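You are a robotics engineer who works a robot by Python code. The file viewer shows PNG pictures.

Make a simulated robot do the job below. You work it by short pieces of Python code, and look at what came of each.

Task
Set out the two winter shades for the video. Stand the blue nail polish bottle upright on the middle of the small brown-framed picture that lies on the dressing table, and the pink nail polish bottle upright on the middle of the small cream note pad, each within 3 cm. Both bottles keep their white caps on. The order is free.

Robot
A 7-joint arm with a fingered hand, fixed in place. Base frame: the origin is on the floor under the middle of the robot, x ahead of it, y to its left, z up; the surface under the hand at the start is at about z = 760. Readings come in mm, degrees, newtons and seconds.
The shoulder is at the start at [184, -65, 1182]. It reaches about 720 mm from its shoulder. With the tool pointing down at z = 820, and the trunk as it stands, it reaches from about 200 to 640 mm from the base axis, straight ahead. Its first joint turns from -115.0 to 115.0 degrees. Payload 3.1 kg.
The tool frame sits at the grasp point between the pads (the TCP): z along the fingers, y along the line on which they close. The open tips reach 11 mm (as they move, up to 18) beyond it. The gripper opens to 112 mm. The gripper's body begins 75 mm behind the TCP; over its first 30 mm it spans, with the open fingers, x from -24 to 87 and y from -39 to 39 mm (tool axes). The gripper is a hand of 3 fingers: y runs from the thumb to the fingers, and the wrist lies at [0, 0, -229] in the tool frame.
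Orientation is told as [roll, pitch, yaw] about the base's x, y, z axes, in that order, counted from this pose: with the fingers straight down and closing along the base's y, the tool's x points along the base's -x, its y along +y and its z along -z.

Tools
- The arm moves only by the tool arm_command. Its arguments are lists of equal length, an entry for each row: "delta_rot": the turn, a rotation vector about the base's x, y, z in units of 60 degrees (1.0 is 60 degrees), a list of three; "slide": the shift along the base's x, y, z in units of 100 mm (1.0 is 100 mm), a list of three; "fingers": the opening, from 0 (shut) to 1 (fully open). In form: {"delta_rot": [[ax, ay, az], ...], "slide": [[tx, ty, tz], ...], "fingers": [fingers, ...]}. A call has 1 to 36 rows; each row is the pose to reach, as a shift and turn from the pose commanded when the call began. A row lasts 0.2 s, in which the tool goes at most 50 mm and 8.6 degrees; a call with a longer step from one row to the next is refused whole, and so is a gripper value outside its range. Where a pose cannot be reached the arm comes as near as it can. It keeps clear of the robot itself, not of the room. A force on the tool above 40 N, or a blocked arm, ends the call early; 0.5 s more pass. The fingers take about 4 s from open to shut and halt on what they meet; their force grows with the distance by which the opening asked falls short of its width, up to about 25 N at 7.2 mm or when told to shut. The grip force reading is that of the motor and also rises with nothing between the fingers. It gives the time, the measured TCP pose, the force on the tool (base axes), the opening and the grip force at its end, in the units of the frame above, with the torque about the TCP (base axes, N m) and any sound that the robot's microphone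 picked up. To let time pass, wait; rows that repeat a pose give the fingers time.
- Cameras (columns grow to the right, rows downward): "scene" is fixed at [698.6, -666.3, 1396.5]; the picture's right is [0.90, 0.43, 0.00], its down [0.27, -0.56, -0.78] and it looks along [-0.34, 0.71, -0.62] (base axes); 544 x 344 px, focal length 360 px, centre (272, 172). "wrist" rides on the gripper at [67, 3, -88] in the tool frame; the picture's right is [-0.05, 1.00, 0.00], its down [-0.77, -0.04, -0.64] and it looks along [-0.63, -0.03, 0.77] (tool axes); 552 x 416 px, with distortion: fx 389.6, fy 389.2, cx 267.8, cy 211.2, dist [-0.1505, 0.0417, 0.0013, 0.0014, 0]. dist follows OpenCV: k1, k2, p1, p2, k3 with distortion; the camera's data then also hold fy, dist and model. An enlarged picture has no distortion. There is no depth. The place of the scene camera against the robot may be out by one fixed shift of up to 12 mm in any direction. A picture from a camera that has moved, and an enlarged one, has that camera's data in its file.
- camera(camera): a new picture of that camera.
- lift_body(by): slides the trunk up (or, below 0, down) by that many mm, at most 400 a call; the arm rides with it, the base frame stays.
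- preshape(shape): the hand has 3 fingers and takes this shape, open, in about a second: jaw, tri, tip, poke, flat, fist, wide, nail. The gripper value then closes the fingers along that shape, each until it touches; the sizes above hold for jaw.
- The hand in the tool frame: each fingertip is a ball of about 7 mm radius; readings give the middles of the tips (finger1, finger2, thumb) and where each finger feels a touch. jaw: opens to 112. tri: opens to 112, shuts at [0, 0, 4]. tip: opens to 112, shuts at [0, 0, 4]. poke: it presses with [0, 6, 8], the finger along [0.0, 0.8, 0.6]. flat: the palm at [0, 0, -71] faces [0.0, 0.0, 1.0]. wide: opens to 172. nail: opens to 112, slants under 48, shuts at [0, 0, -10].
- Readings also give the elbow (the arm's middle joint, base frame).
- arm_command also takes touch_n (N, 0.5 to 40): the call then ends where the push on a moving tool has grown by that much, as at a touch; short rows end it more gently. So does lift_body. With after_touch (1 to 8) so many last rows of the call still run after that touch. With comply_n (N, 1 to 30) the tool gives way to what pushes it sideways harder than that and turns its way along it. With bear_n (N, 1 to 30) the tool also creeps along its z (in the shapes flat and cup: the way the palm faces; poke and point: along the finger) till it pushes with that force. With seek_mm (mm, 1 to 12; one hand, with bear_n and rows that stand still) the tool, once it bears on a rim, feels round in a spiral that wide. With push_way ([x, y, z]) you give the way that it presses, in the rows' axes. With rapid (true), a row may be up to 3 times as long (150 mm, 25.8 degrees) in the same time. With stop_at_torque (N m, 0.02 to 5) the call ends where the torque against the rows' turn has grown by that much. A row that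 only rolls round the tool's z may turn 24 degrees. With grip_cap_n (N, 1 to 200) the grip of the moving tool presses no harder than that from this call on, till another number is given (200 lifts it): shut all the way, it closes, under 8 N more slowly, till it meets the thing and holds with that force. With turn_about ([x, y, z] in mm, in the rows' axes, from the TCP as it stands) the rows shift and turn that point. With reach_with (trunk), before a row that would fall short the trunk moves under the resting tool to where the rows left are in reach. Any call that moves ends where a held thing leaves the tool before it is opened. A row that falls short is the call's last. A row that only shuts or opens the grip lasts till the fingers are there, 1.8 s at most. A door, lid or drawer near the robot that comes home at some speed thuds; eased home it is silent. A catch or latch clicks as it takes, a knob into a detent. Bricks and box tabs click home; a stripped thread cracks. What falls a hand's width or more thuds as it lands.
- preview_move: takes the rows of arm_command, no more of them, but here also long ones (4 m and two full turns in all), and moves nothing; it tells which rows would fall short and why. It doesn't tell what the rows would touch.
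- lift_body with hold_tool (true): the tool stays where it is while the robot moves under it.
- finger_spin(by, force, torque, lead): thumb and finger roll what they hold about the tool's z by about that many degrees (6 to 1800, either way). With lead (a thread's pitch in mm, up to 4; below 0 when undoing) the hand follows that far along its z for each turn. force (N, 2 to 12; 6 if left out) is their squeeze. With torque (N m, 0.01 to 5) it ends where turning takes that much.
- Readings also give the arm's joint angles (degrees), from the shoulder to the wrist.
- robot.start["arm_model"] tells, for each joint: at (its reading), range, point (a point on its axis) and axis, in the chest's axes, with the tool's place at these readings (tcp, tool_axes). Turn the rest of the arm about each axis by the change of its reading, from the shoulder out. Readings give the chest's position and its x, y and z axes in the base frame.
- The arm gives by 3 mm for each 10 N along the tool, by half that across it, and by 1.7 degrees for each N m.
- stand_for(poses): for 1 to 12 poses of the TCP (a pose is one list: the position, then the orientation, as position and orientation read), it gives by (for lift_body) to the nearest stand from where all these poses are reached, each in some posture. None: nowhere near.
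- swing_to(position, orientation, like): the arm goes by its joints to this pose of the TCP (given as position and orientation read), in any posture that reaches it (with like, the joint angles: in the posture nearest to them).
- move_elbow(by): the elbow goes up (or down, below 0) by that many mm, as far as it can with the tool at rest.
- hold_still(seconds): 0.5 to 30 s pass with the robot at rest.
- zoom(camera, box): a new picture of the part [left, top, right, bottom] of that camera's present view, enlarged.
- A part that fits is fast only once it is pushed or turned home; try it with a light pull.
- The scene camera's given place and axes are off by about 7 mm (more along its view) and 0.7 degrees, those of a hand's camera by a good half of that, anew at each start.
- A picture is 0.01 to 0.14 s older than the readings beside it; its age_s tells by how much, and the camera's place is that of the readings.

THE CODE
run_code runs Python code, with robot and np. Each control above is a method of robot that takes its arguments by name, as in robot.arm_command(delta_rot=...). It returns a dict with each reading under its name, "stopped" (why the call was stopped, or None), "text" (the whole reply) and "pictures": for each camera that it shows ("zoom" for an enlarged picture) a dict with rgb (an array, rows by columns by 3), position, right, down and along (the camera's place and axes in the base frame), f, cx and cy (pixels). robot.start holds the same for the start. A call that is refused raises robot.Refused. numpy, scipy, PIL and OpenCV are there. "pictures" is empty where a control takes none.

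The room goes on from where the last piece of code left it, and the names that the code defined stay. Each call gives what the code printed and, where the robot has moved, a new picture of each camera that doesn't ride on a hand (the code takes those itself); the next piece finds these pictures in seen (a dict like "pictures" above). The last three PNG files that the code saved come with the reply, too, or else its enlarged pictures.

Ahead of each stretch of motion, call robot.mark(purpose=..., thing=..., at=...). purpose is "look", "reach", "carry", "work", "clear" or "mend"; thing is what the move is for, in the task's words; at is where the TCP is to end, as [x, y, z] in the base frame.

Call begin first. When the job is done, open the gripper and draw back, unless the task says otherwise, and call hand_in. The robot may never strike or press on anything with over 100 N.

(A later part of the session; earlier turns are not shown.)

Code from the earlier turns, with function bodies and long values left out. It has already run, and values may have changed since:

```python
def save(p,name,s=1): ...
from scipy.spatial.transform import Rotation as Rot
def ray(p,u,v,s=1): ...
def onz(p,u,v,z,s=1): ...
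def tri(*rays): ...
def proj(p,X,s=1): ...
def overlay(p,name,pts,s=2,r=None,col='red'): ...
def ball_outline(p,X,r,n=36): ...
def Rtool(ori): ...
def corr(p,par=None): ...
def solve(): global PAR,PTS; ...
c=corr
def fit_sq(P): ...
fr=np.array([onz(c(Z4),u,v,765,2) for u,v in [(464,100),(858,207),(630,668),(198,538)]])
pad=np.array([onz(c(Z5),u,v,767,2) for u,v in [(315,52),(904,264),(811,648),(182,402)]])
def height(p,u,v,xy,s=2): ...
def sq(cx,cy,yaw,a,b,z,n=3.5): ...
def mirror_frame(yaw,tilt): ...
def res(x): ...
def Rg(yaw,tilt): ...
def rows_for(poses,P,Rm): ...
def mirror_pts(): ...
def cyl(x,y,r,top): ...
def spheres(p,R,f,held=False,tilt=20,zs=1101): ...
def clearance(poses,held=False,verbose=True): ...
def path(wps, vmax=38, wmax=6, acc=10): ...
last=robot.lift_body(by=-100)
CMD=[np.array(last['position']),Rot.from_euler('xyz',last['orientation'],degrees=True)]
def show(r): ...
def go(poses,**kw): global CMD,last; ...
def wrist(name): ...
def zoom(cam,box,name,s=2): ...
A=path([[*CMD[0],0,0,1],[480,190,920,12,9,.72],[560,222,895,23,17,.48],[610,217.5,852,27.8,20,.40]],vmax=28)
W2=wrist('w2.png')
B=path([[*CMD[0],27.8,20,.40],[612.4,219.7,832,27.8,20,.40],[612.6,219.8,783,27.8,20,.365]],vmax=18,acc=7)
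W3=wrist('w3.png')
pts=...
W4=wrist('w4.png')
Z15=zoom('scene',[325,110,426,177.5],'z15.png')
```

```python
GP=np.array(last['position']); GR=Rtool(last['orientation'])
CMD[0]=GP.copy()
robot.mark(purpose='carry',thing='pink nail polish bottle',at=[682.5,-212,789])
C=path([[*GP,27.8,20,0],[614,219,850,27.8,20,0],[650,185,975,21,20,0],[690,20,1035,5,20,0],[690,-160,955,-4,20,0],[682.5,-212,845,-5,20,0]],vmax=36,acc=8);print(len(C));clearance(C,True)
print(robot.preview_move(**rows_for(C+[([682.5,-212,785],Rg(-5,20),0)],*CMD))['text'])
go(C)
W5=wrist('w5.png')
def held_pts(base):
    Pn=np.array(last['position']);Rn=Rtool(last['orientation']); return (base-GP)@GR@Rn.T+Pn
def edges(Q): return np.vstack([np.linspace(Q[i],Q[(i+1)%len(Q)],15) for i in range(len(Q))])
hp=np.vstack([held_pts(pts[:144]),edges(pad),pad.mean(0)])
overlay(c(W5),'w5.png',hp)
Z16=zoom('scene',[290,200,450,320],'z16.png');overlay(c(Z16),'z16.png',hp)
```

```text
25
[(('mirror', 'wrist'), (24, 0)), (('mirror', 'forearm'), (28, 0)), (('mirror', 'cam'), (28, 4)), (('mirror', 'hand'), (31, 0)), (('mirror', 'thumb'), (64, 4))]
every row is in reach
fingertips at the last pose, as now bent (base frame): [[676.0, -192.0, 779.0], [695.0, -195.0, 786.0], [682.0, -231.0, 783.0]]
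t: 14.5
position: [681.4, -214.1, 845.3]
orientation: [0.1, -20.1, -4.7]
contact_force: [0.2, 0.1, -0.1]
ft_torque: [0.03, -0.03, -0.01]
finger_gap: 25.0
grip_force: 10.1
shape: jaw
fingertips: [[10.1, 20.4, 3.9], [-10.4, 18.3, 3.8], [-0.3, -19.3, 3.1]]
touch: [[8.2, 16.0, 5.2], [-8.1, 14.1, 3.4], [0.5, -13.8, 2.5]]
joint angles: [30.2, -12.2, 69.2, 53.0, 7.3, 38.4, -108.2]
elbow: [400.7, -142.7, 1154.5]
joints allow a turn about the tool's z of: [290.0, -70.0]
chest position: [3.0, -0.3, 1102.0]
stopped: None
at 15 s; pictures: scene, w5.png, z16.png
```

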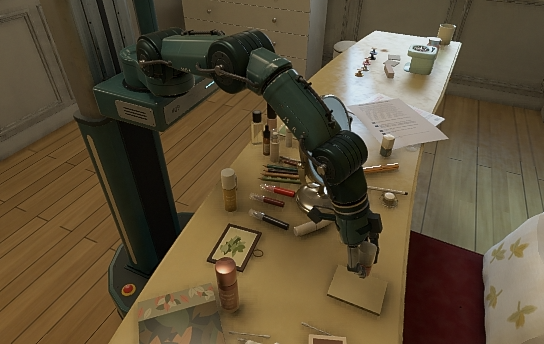

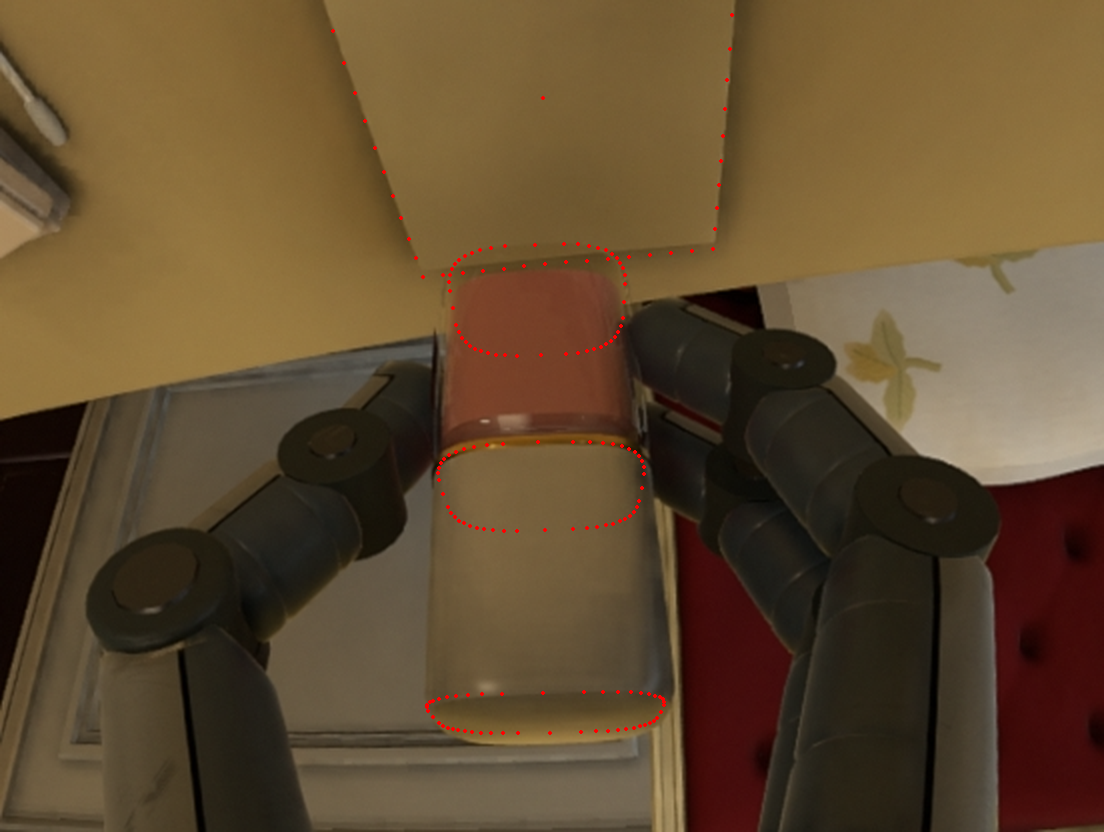

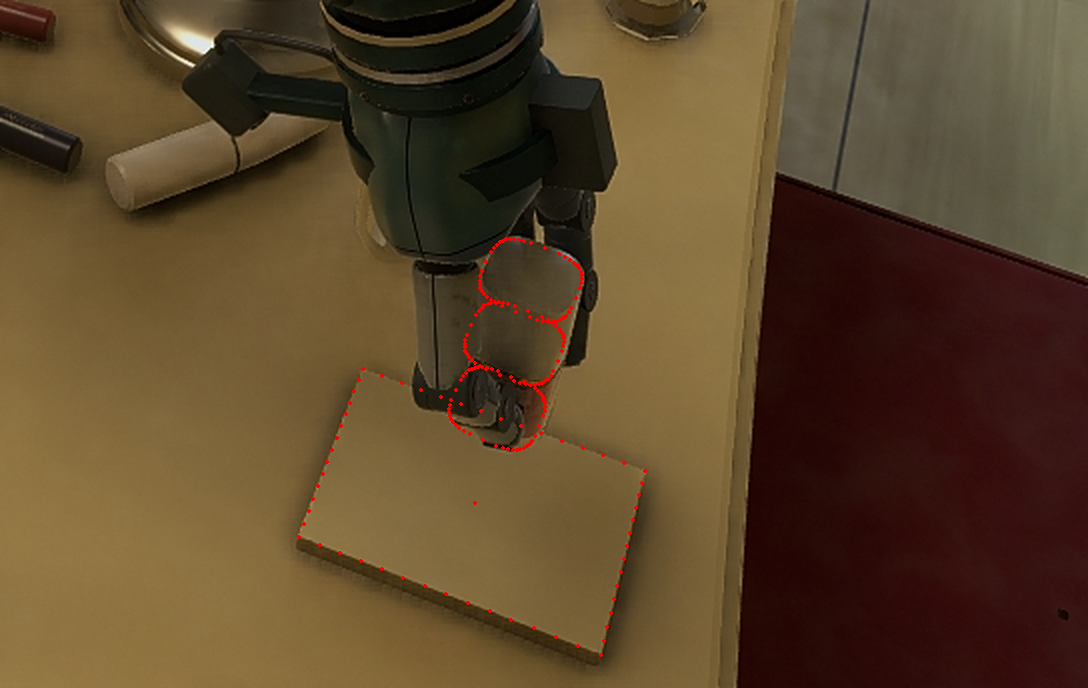

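```python
CMD[0]=np.array(last['position'])
go(path([[*CMD[0],-5,20,0],[682,-212.5,796,-5,20,0]],vmax=18,acc=7))
CMD[0]=np.array(last['position'])
go([(np.array([CMD[0][0],CMD[0][1],z]),CMD[1],0) for z in np.arange(CMD[0][2]-1.5,783,-1.5)],touch_n=2.5)
W6=wrist('w6.png')
hp=np.vstack([held_pts(pts[:144]),edges(pad),pad.mean(0)])
overlay(c(W6),'w6.png',hp)
Z16=zoom('scene',[305,240,415,320],'z16.png')
```

```text
t: 16.1
position: [682.6, -210.3, 796.5]
orientation: [0.2, -20.1, -4.7]
contact_force: [-0.3, 0.5, -1.7]
ft_torque: [0.02, 0.02, -0.01]
finger_gap: 25.0
grip_force: 10.0
shape: jaw
fingertips: [[10.1, 20.4, 3.9], [-10.4, 18.3, 3.8], [-0.3, -19.3, 3.1]]
touch: [[7.1, 15.7, 4.6], [-7.9, 13.9, 2.9], [-0.2, -13.3, 2.7]]
joint angles: [28.9, -11.0, 77.9, 48.0, 8.0, 34.8, -108.9]
elbow: [410.0, -140.7, 1119.8]
joints allow a turn about the tool's z of: [290.0, -70.0]
chest position: [3.0, -0.2, 1102.0]
stopped: None
t: 18.1
position: [682.6, -210.4, 790.6]
orientation: [0.2, -20.1, -4.7]
contact_force: [0.1, 0.0, -0.2]
ft_torque: [0.03, -0.01, -0.01]
finger_gap: 24.9
grip_force: 10.5
shape: jaw
fingertips: [[10.1, 20.4, 3.9], [-10.4, 18.3, 3.8], [-0.3, -19.3, 3.1]]
touch: [[8.7, 16.4, 5.1], [-8.1, 14.1, 3.2], [0.0, -14.0, 2.8]]
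joint angles: [28.5, -10.4, 79.7, 45.9, 8.1, 35.0, -109.1]
elbow: [409.6, -140.7, 1109.5]
joints allow a turn about the tool's z of: [290.0, -70.0]
chest position: [2.8, -0.2, 1102.0]
stopped in row 7: the force on the tool changed by as much as was asked; the commanded pose now lies on the row's line, as far along as the tool got
stopped: stopped in row 7: the force on the tool changed by as much as was asked; the commanded pose now lies on the row's line, as far along as the tool got
at 18 s; pictures: scene, w6.png, z16.png
```

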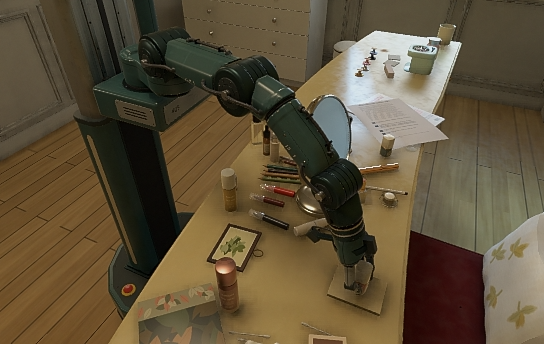

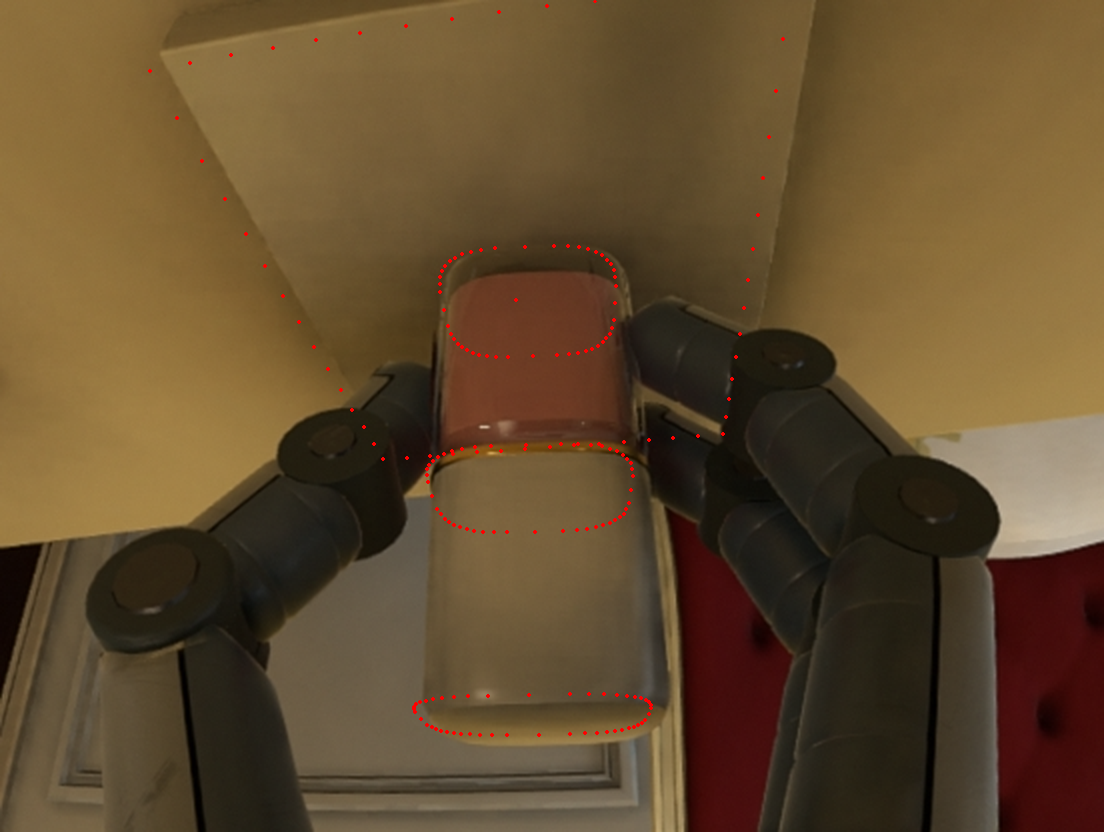

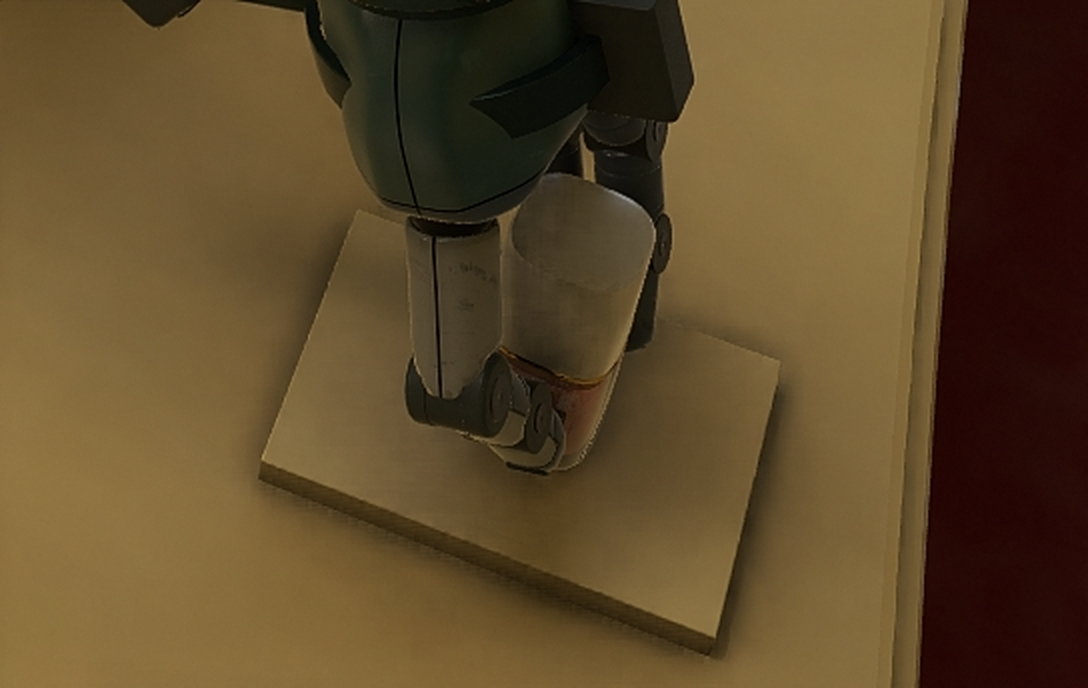

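```python
robot.mark(purpose='clear',thing='pink nail polish bottle',at=[679,-210,870])
go([(CMD[0],CMD[1],0.42)])
if last['finger_gap']>42:
    D1=path([[*CMD[0],-4.7,20,.42],[679,-210,870,-4.7,20,.42]],vmax=28,acc=10);clearance(D1)
    go(D1)
    Z17=zoom('scene',[305,240,415,320],'z17.png')
    robot.mark(purpose='reach',thing='blue nail polish bottle',at=[642.5,271.4,783])
    D2=path([[*CMD[0],-4.7,20,.42],[690,-150,970,-2,20,.42],[692,20,1030,12,20,.42],[675,200,970,36,20,.42],[641,269.5,852,51.4,20,.42]],vmax=40,acc=10);print(len(D2));clearance(D2)
    go(D2)
    W7=wrist('w7.png');overlay(c(W7),'w7.png',pts[144:])
    Z17=zoom('scene',[305,240,415,320],'z17.png')
```

```text
t: 19.4
position: [682.6, -210.5, 790.4]
orientation: [0.1, -20.1, -4.7]
contact_force: [0.5, 0.2, 0.6]
mean force: [0.04, 0.23, 0.44]
ft_torque: [0.01, -0.03, 0.02]
finger_gap: 46.0
grip_force: 0.1
shape: jaw
fingertips: [[10.4, 29.6, 4.4], [-10.4, 29.3, 3.9], [0.0, -31.0, 3.9]]
joint angles: [28.5, -10.5, 79.7, 45.9, 8.0, 35.0, -109.1]
elbow: [409.6, -140.7, 1109.5]
joints allow a turn about the tool's z of: [290.0, -70.0]
chest position: [2.9, -0.2, 1102.0]
stopped: None
[(('mirror', 'forearm'), (63, 0)), (('topcoat', 'finger'), (63, 0))]
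t: 21.0
position: [679.4, -210.1, 870.3]
orientation: [0.0, -20.0, -4.8]
contact_force: [0.0, -0.6, -0.8]
ft_torque: [0.01, 0.0, 0.01]
finger_gap: 46.5
grip_force: 0.0
shape: jaw
fingertips: [[10.4, 29.6, 4.4], [-10.4, 29.3, 3.9], [0.0, -31.0, 3.9]]
joint angles: [30.6, -13.0, 64.1, 57.1, 6.9, 39.3, -107.4]
elbow: [395.7, -139.5, 1176.1]
joints allow a turn about the tool's z of: [290.0, -70.0]
chest position: [2.8, -0.2, 1102.0]
stopped: None
20
[(('mirror', 'cam'), (40, 16))]
t: 26.2
position: [642.5, 271.8, 851.4]
orientation: [0.0, -19.8, 51.0]
contact_force: [-0.9, 0.4, 0.5]
ft_torque: [0.02, -0.01, -0.02]
finger_gap: 46.5
grip_force: 0.0
shape: jaw
fingertips: [[10.4, 29.6, 4.4], [-10.4, 29.3, 3.9], [0.0, -31.0, 3.9]]
joint angles: [2.3, -31.0, 69.3, 51.1, 11.1, 41.4, -119.4]
elbow: [401.6, 103.9, 1152.6]
joints allow a turn about the tool's z of: [310.0, -50.0]
chest position: [1.8, 1.7, 1102.3]
stopped: None
at 26 s; pictures: scene, w7.png, z17.png
```

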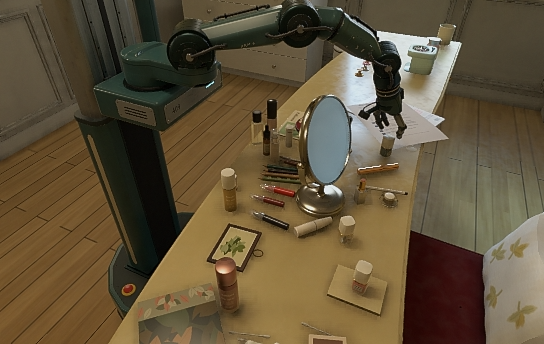

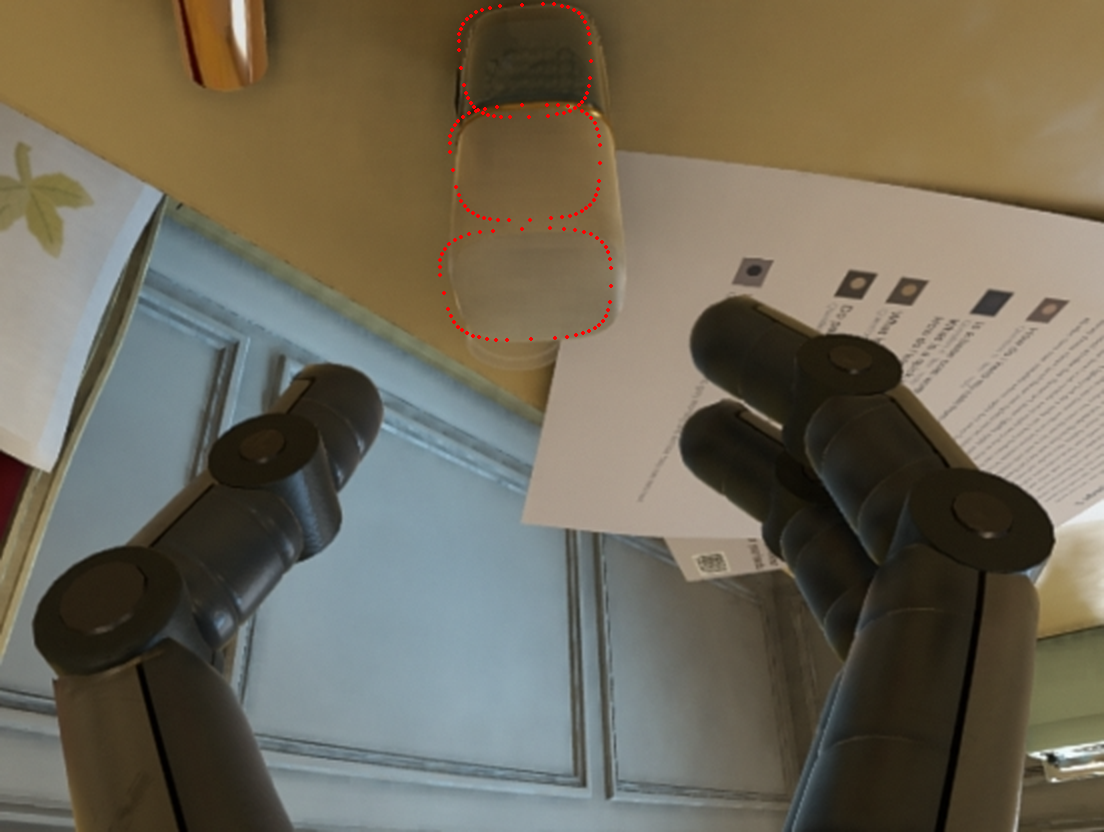

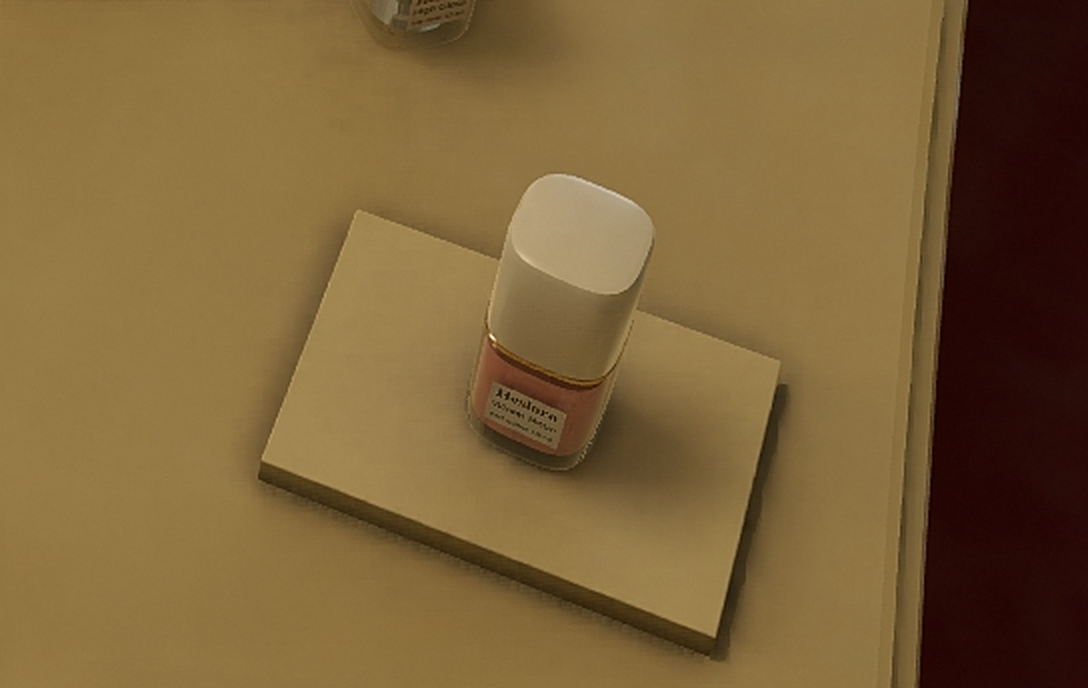

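```python
Rn=Rtool(last['orientation']); Pw=W7['position']-Rn@np.array([67.3,2.8,-88.2]); print(Pw,last['position'])
CMD[0]=(Pw+np.array(last['position']))/2
ptsB=np.vstack([sq(641.6,273.5,51.4,14.2,14.2,z) for z in (759,793,824)])
B=path([[*CMD[0],51.4,20,.42],[640.6,272.0,832,51.4,20,.42],[640.4,271.9,783,51.4,20,.38]],vmax=18,acc=7);clearance(B)
go(B)
W8=wrist('w8.png');overlay(c(W8),'w8.png',ptsB)
Z18=zoom('scene',[325,110,426,177.5],'z18.png')
```

```text
[640.8 269.9 851.2] [642.5, 271.8, 851.4]
[(('mirror', 'forearm'), (46, 6)), (('mirror', 'cam'), (49, 0)), (('mirror', 'wrist'), (56, 6))]
t: 27.8
position: [638.7, 269.4, 782.5]
orientation: [0.0, -19.8, 51.0]
contact_force: [0.2, 0.4, 0.4]
ft_torque: [0.0, 0.0, 0.01]
finger_gap: 42.8
grip_force: 0.0
shape: jaw
fingertips: [[10.3, 28.0, 4.5], [-9.9, 28.2, 4.5], [0.2, -28.4, 3.1]]
joint angles: [-0.1, -28.1, 80.4, 46.3, 12.9, 35.5, -122.1]
elbow: [408.9, 111.9, 1108.2]
joints allow a turn about the tool's z of: [310.0, -50.0]
chest position: [1.9, 1.9, 1102.3]
stopped: None
at 28 s; pictures: scene, w8.png, z18.png
```

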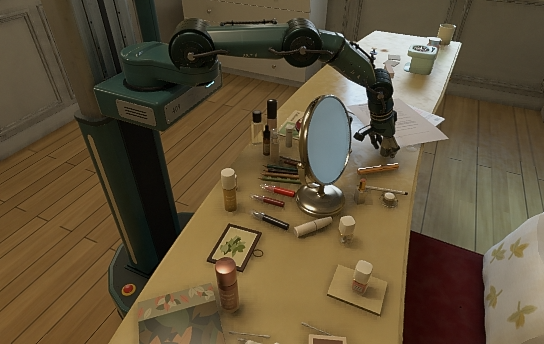

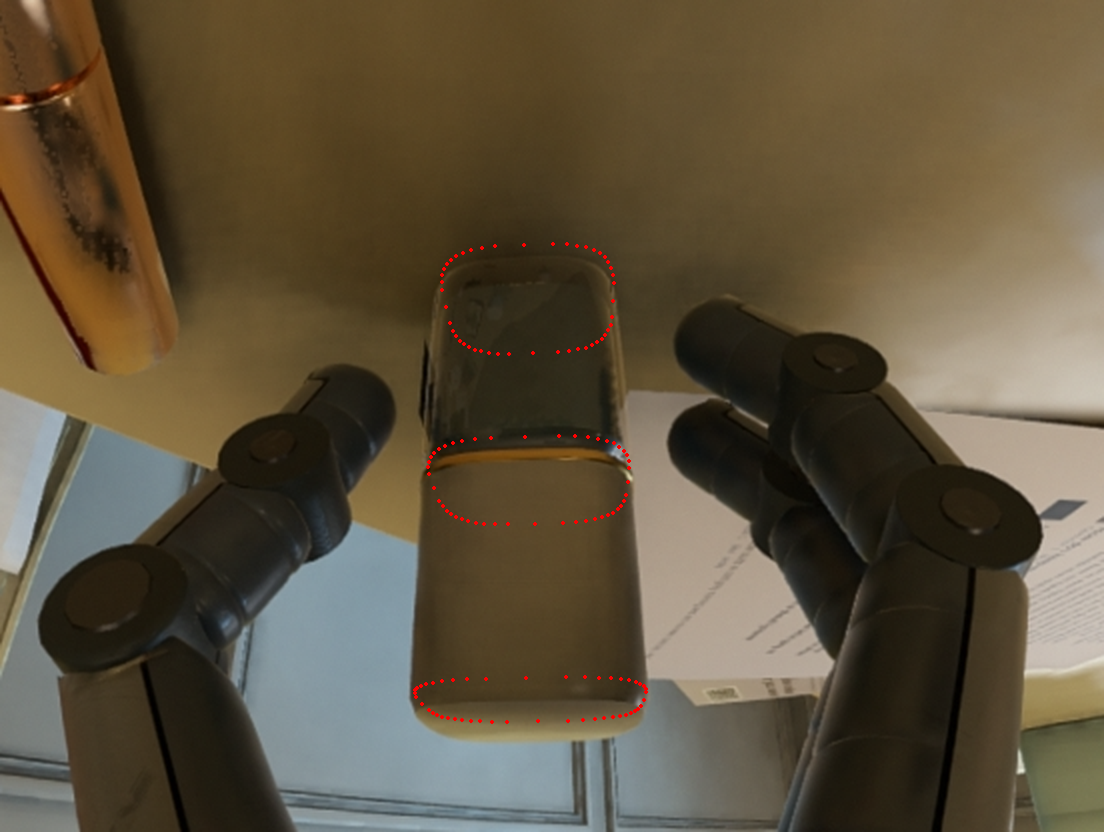

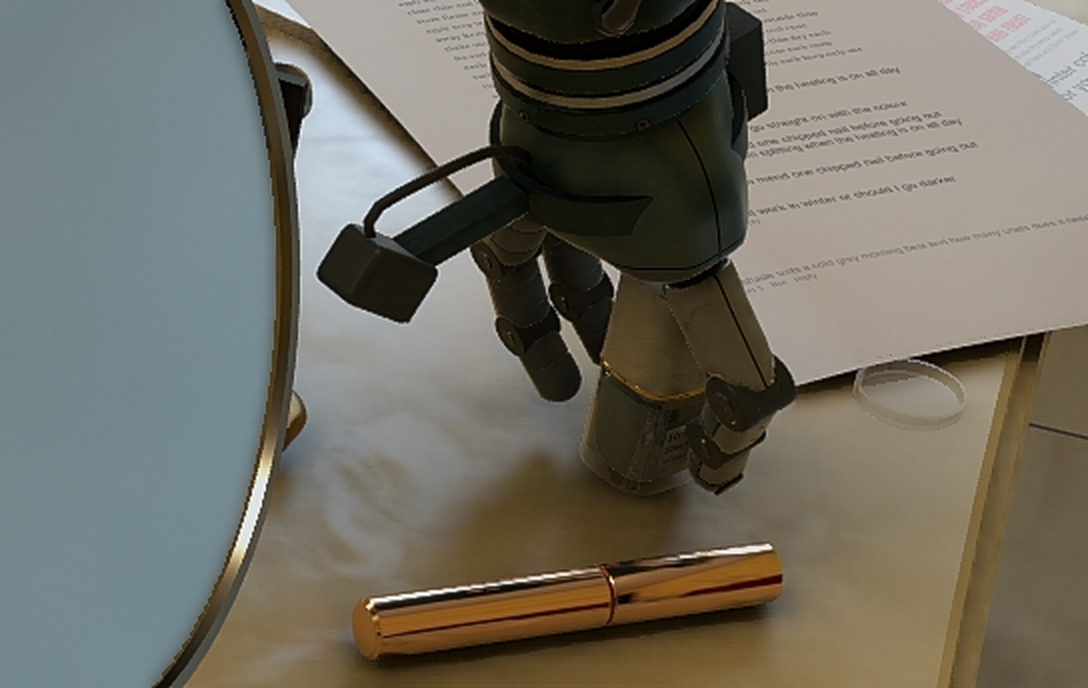

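```python
u=np.array([np.cos(np.radians(51.4)),np.sin(np.radians(51.4)),0]);v=np.array([-u[1],u[0],0])
T=CMD[0]+1.8*u-0.9*v
go([(T,CMD[1],0.34),(T,CMD[1],0.0)],grip_cap_n=10)
W9=wrist('w9.png');overlay(c(W9),'w9.png',ptsB)
Z18=zoom('scene',[325,110,426,177.5],'z18.png')
Z19=zoom('scene',[120,160,411,344],'z19.png')
```

```text
t: 29.4
position: [642.2, 269.9, 783.9]
orientation: [0.0, -19.8, 51.0]
contact_force: [0.0, -1.2, 0.4]
ft_torque: [0.01, 0.03, -0.03]
finger_gap: 25.7
grip_force: 9.7
shape: jaw
fingertips: [[10.2, 18.8, 4.0], [-9.8, 17.6, 4.0], [0.1, -19.5, 2.9]]
touch: [[7.7, 14.9, 4.9], [-7.2, 14.1, 4.0], [-0.4, -14.5, 2.7]]
joint angles: [-1.0, -26.9, 81.1, 44.7, 12.8, 36.3, -122.2]
elbow: [412.0, 111.2, 1106.4]
joints allow a turn about the tool's z of: [310.0, -50.0]
chest position: [1.9, 1.7, 1102.3]
stopped: None
at 29 s; pictures: scene, w9.png, z18.png, z19.png
```

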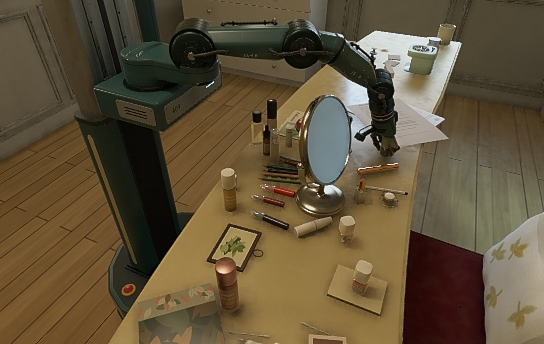

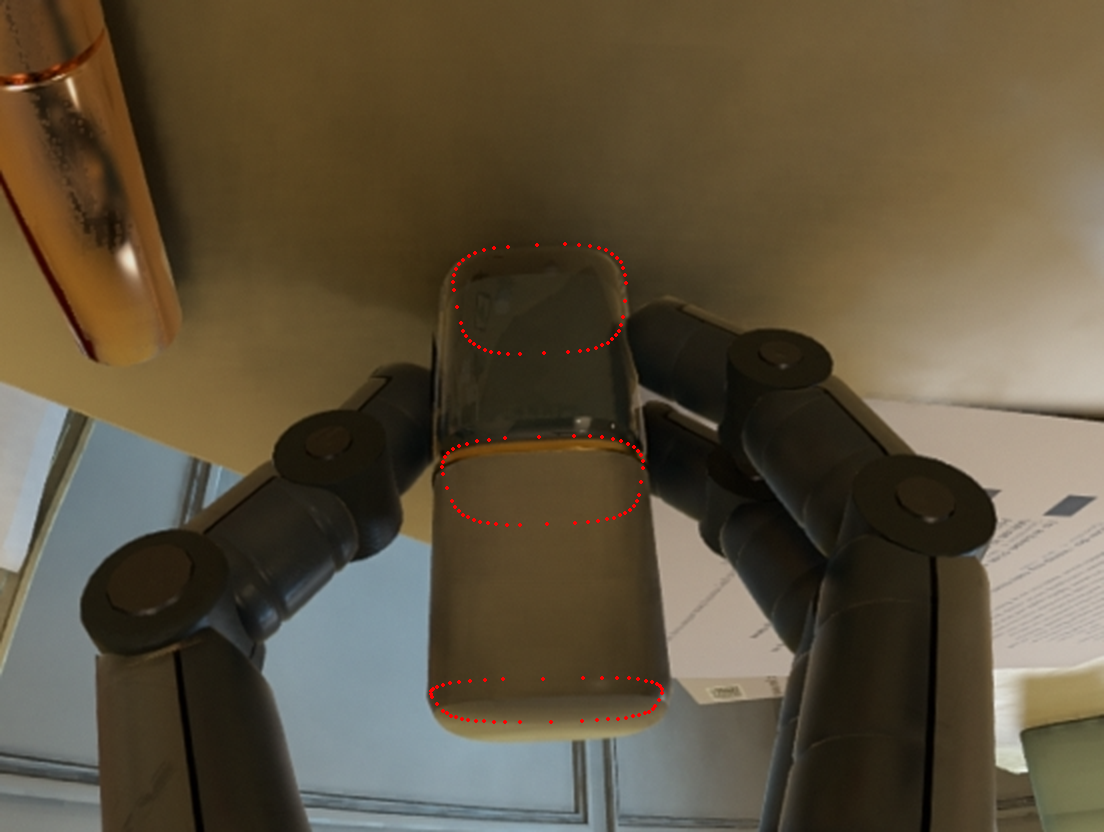

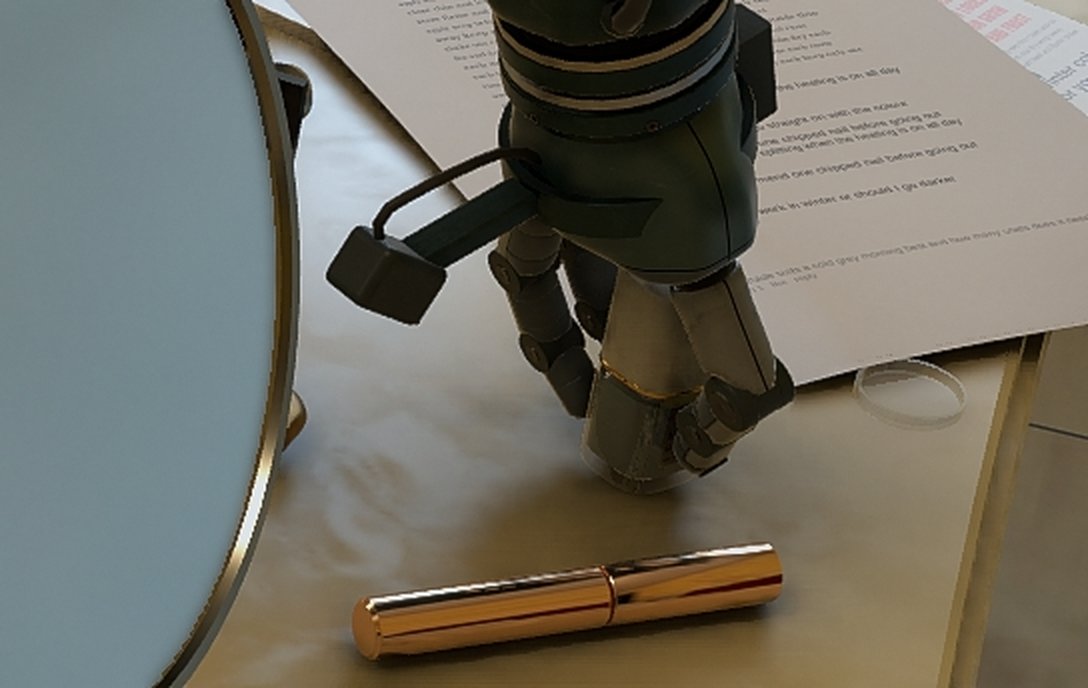

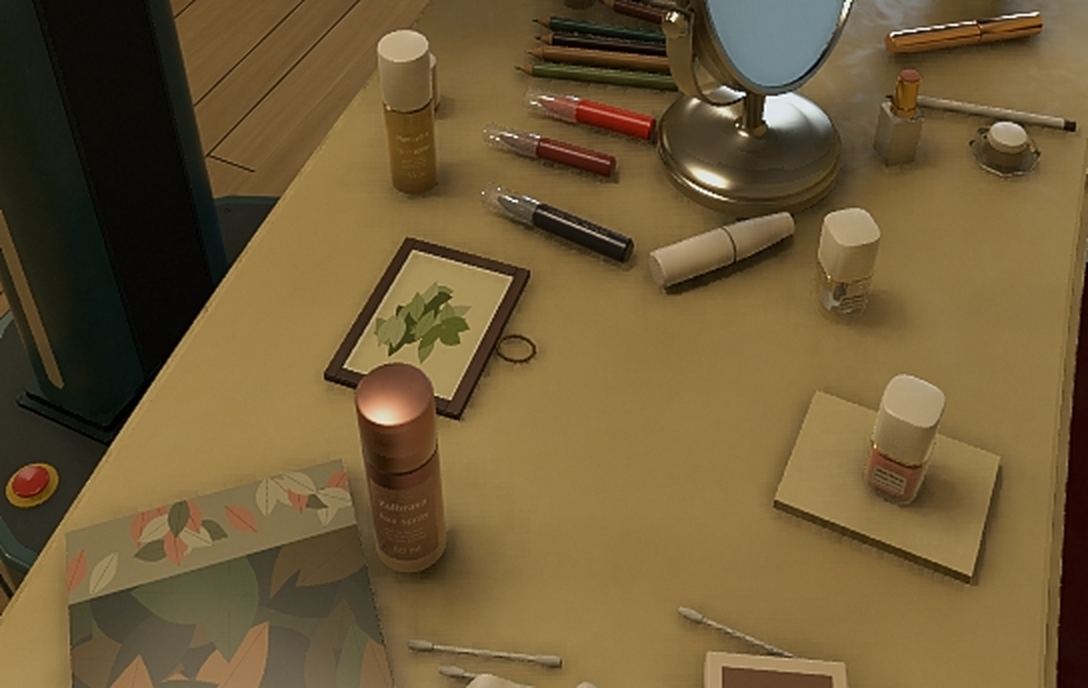

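```python
AM=robot.start['arm_model'];at=np.array(AM['at']);AP=np.array(AM['point']);AX=np.array(AM['axis']);AX/=np.linalg.norm(AX,axis=1)[:,None]
CH=np.array([2,1,1102.3])
def fk(q):
    R=np.eye(3);t=np.zeros(3);ps=[];ax=[]
    for i in range(7):
        ps.append(R@AP[i]+t);ax.append(R@AX[i])
        Ri=Rot.from_rotvec(AX[i]*np.radians(q[i]-at[i])).as_matrix()
        t=t+R@(AP[i]-Ri@AP[i]);R=R@Ri
    p=R@np.array(AM['tcp'])+t
    J=np.array([np.r_[np.cross(a,p-o)/1000,a] for o,a in zip(ps,ax)]).T
    return p+CH,R@np.array(AM['tool_axes']).T,J
def sim(q,poses):
    q=np.array(q,float);Q=[]
    for p,R,f in poses:
        M=R.as_matrix()@np.diag([-1.,1,-1])
        for it in range(60):
            p0,R0_,J=fk(q);e=np.r_[(p-p0)/1000,Rot.from_matrix(M@R0_.T).as_rotvec()]
            dq=J.T@np.linalg.solve(J@J.T+1e-4*np.eye(6),e); dq*=min(1,.1/max(1e-9,np.abs(dq).max())); q+=np.degrees(dq)
        Q.append(q.copy())
    return np.array(Q)
print('check',sim([10.4,-41.2,69.3,71.6,-2.9,18.9,-84.4],C)[-1],sim([30.6,-13.0,64.1,57.1,6.9,39.3,-107.4],D2)[-1])
GP=np.array([641.5,270.8,783.2]);GR=Rtool(last['orientation']);CMD[0]=GP.copy()
cands={}
for ye in (-25,-15,0):
    cands['side',ye]=[[*GP,51.4,20,0],[640,271,835,51.4,20,0],[545,250,935,35,20,0],[440,130,965,15,20,0],[418,-40,965,-10,20,0],[410,-190,925,ye,20,0],[409,-219.5,845,ye,20,0]]
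    cands['over',ye]=[[*GP,51.4,20,0],[640,271,840,51.4,20,0],[600,225,1020,32,20,0],[515,40,1115,5,20,0],[435,-150,1030,ye*.8,20,0],[409,-219.5,845,ye,20,0]]
for k,w in cands.items():
    Pp=path(w,vmax=36,acc=8)+[(np.array([409,-219.5,z]),Rg(k[1],20),0) for z in (825,805,785)]
    print(k,len(Pp),robot.preview_move(**rows_for(Pp,*CMD))['text'].split('\n')[0][:400]);clearance(Pp,True)
    Q=sim(last['joint angles'],Pp);print('  end',Q[-1],'maxstep',np.abs(np.diff(Q,axis=0)).max(0),'min',Q.min(0),'max',Q.max(0))
```

```text
check [  31.   -13.6   70.5   50.9    6.6   39.2 -106.8] [   2.9  -31.7   70.6   48.9   11.2   42.5 -119.6]
('side', -25) 29 every row is in reach
[(('toner', 'cam'), (20, 28)), (('mirror', 'forearm'), (39, 1)), (('toner', 'hand'), (42, 28)), (('mirror', 'cam'), (44, 4)), (('mirror', 'bottle'), (56, 16)), (('toner', 'finger'), (56, 27)), (('mirror', 'box'), (57, 15)), (('mirror', 'wrist'), (58, 0)), (('mirror', 'finger'), (61, 17)), (('mirror', 'hand'), (66, 15))]
  end [109.1 -99.6  57.6 101.8 -75.9   5.5   0.5] maxstep [15.8 17.8 11.3 11.3 18.7  5.8 16.6] min [  -1.5  -99.6   -1.7   43.7  -75.9    5.5 -122.8] max [109.1 -26.3  81.3 144.4  13.   40.4   0.5]
('over', -25) 33 every row is in reach
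[(('toner', 'cam'), (20, 32)), (('mirror', 'forearm'), (39, 1)), (('toner', 'hand'), (42, 32)), (('mirror', 'bottle'), (43, 17)), (('mirror', 'cam'), (44, 4)), (('mirror', 'finger'), (54, 17)), (('toner', 'finger'), (56, 31)), (('mirror', 'thumb'), (57, 17)), (('mirror', 'wrist'), (58, 0))]
  end [ 22.4  19.5  49.7 139.2 -11.8 -28.6 -95.6] maxstep [15.2 27.8  7.4  5.3 13.9 11.5 13.1] min [  -1.5  -45.7  -10.1   43.7  -27.6  -28.6 -122.8] max [ 52.7  19.5  81.3 147.6  13.   60.5 -61.3]
('side', -15) 29 every row is in reach
[(('toner', 'cam'), (37, 28)), (('mirror', 'forearm'), (39, 1)), (('mirror', 'cam'), (44, 4)), (('toner', 'hand'), (47, 28)), (('toner', 'finger'), (55, 28)), (('mirror', 'bottle'), (56, 16)), (('mirror', 'box'), (57, 15)), (('mirror', 'wrist'), (58, 0)), (('mirror', 'finger'), (61, 17)), (('mirror', 'hand'), (66, 15))]
  end [ 60.9 -40.3  49.9 134.2  -4.5 -24.  -91.2] maxstep [ 5.7 10.4  9.1 11.3  5.7  8.3 12.9] min [  -1.5  -68.8   -1.7   43.7  -28.8  -24.  -122.8] max [ 69.9 -26.3  81.3 144.2  13.   40.4 -29.8]
('over', -15) 33 every row is in reach
[(('toner', 'cam'), (37, 32)), (('mirror', 'forearm'), (39, 1)), (('mirror', 'bottle'), (43, 17)), (('mirror', 'cam'), (44, 4)), (('toner', 'hand'), (47, 32)), (('mirror', 'finger'), (54, 17)), (('toner', 'finger'), (55, 32)), (('mirror', 'thumb'), (57, 17)), (('mirror', 'wrist'), (58, 0))]
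  end [ 81.7 -68.2  51.5 123.    2.4 -14.5 -90.9] maxstep [7.5 8.7 8.9 5.3 4.  9.1 6.7] min [  -1.5  -68.4   -9.6   43.7   -6.1  -14.5 -122.8] max [ 81.8 -26.2  81.3 139.1  13.   60.6 -72.3]
('side', 0) 30 every row is in reach
[(('mirror', 'forearm'), (38, 1)), (('mirror', 'cam'), (44, 4)), (('mirror', 'bottle'), (56, 17)), (('toner', 'hand'), (56, 29)), (('mirror', 'box'), (57, 16)), (('toner', 'finger'), (57, 29)), (('mirror', 'wrist'), (58, 0)), (('mirror', 'finger'), (61, 18)), (('toner', 'cam'), (64, 29)), (('mirror', 'hand'), (66, 16))]
  end [ 115.1  -99.4   59.3   96.7   48.3    7.  -152.9] maxstep [ 9.4  6.2  8.8 11.  13.2  3.2 22.1] min [  -1.5  -99.4   -1.7   43.7  -29.4    7.  -152.9] max [115.1 -26.2  81.4 144.   48.3  40.5 -27.4]
('over', 0) 33 every row is in reach
[(('mirror', 'forearm'), (39, 1)), (('mirror', 'bottle'), (43, 17)), (('mirror', 'cam'), (44, 4)), (('mirror', 'finger'), (54, 17)), (('mirror', 'thumb'), (56, 17)), (('toner', 'hand'), (56, 32)), (('toner', 'finger'), (57, 32)), (('mirror', 'wrist'), (58, 0)), (('toner', 'cam'), (64, 32))]
  end [ 112.8  -97.3   58.6   98.7   56.9    6.2 -161.4] maxstep [10.1 10.9  9.7  6.3 12.6  7.6 12.8] min [  -1.5  -97.3   -8.5   43.7   -6.3    6.2 -161.4] max [112.8 -26.2  81.3 134.1  56.9  60.7 -71.6]
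at 29 s; pictures: scene
```

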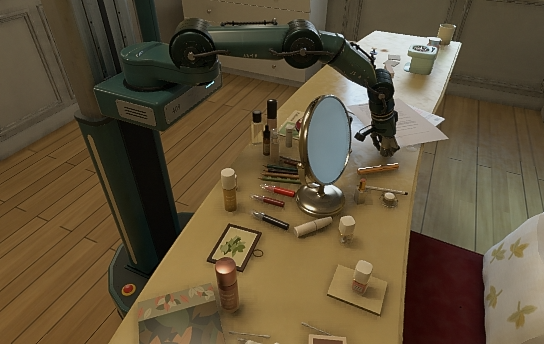

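```python
def side(ye): return [[*GP,51.4,20,0],[640,271,835,51.4,20,0],[545,250,935,35,20,0],[445,130,965,17,20,0],[424,-40,965,-2,20,0],[411,-190,925,ye,20,0],[409,-219.5,845,ye,20,0]]
def over(ye): return [[*GP,51.4,20,0],[640,271,840,51.4,20,0],[600,225,1020,32,20,0],[515,40,1115,5,20,0],[435,-150,1030,ye*.8,20,0],[409,-219.5,845,ye,20,0]]
for fn in (side,over):
  for ye in (-19,-16,-13,-10,-7,-4):
    Pp=path(fn(ye),vmax=36,acc=8)+[(np.array([409,-219.5,z]),Rg(ye,20),0) for z in (835,820,805,795,785)]
    Q=sim(last['joint angles'],Pp);print(fn.__name__,ye,len(Pp),robot.preview_move(**rows_for(Pp[:-5]+Pp[-4::3],*CMD))['text'].split('\n')[0][:100],'end',Q[-1],'maxstep',np.abs(np.diff(Q,axis=0)).max().round(1),'elbow',Q[:,3].max().round(1))
clearance(path(side(-12)),True)
```

```text
side -19 31 every row is in reach end [ 111.2 -100.1   57.9  100.7  -60.2    3.2  -22.4] maxstep 24.9 elbow 142.9
side -16 31 every row is in reach end [ 55.4 -32.4  49.7 136.3  -5.3 -25.9 -91.9] maxstep 15.6 elbow 142.8
side -13 31 every row is in reach end [ 85.3 -71.8  52.1 120.7  -0.4 -12.7 -90.1] maxstep 12.5 elbow 142.7
side -10 31 every row is in reach end [ 112.7  -99.4   58.3   99.6   25.7    2.4 -118.7] maxstep 12.5 elbow 142.5
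side -7 31 every row is in reach end [ 114.3 -100.3   58.9   98.    35.5    4.  -132.1] maxstep 13.5 elbow 142.4
side -4 31 every row is in reach end [ 115.  -100.2   59.2   97.3   42.2    5.4 -142.2] maxstep 14.4 elbow 142.4
over -19 35 every row is in reach end [ 52.3 -28.5  49.7 137.4  -3.4 -27.  -91.5] maxstep 9.7 elbow 143.6
over -16 35 every row is in reach end [ 72.8 -57.3  50.5 128.4   0.8 -18.9 -90.3] maxstep 9.1 elbow 139.6
over -13 35 every row is in reach end [ 106.4  -94.2   56.5  104.9   13.9   -1.4 -103.1] maxstep 11.5 elbow 138.4
over -10 35 every row is in reach end [ 111.7  -98.5   58.   100.5   32.4    1.9 -125.4] maxstep 12.6 elbow 137.4
over -7 35 every row is in reach end [ 113.   -99.1   58.5   99.2   42.1    3.4 -138.6] maxstep 12.5 elbow 136.4
over -4 35 every row is in reach end [ 113.4  -98.7   58.7   98.7   49.3    4.7 -149.3] maxstep 11.9 elbow 135.4
[(('mirror', 'forearm'), (41, 1)), (('mirror', 'cam'), (45, 3)), (('mirror', 'bottle'), (50, 16)), (('mirror', 'box'), (51, 14)), (('toner', 'cam'), (55, 24)), (('mirror', 'finger'), (58, 16)), (('mirror', 'wrist'), (59, 0)), (('mirror', 'hand'), (59, 14)), (('toner', 'finger'), (62, 24)), (('mirror', 'thumb'), (66, 10))]
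at 29 s; pictures: scene
```

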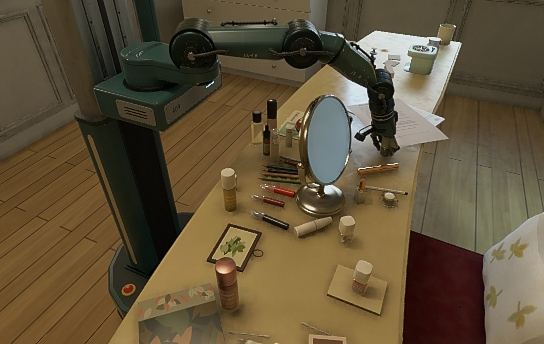

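```python
robot.mark(purpose='carry',thing='blue nail polish bottle',at=[409,-219.5,788])
E=path(side(-14),vmax=34,acc=8);print(len(E))
go(E)
W10=wrist('w10.png')
hp=np.vstack([held_pts(ptsB),edges(fr),fr.mean(0)])
overlay(c(W10),'w10.png',hp)
Z20=zoom('scene',[150,150,340,290],'z20.png');overlay(c(Z20),'z20.png',hp)
```

```text
27
t: 35.9
position: [409.6, -219.5, 844.2]
orientation: [-0.2, -19.9, -14.2]
contact_force: [0.9, 0.2, -0.8]
ft_torque: [-0.02, -0.02, 0.0]
finger_gap: 25.1
grip_force: 10.3
shape: jaw
fingertips: [[10.2, 18.8, 4.0], [-9.8, 17.6, 4.0], [-0.6, -19.9, 2.9]]
touch: [[8.1, 13.4, 4.2], [-8.3, 13.3, 4.0], [0.1, -15.2, 3.1]]
joint angles: [96.7, -85.1, 41.3, 116.9, -31.1, 2.1, -56.5]
elbow: [222.6, -175.5, 1254.8]
joints allow a turn about the tool's z of: [260.0, -240.0]
chest position: [-0.5, -1.6, 1102.5]
stopped: None
at 36 s; pictures: scene, w10.png, z20.png
```

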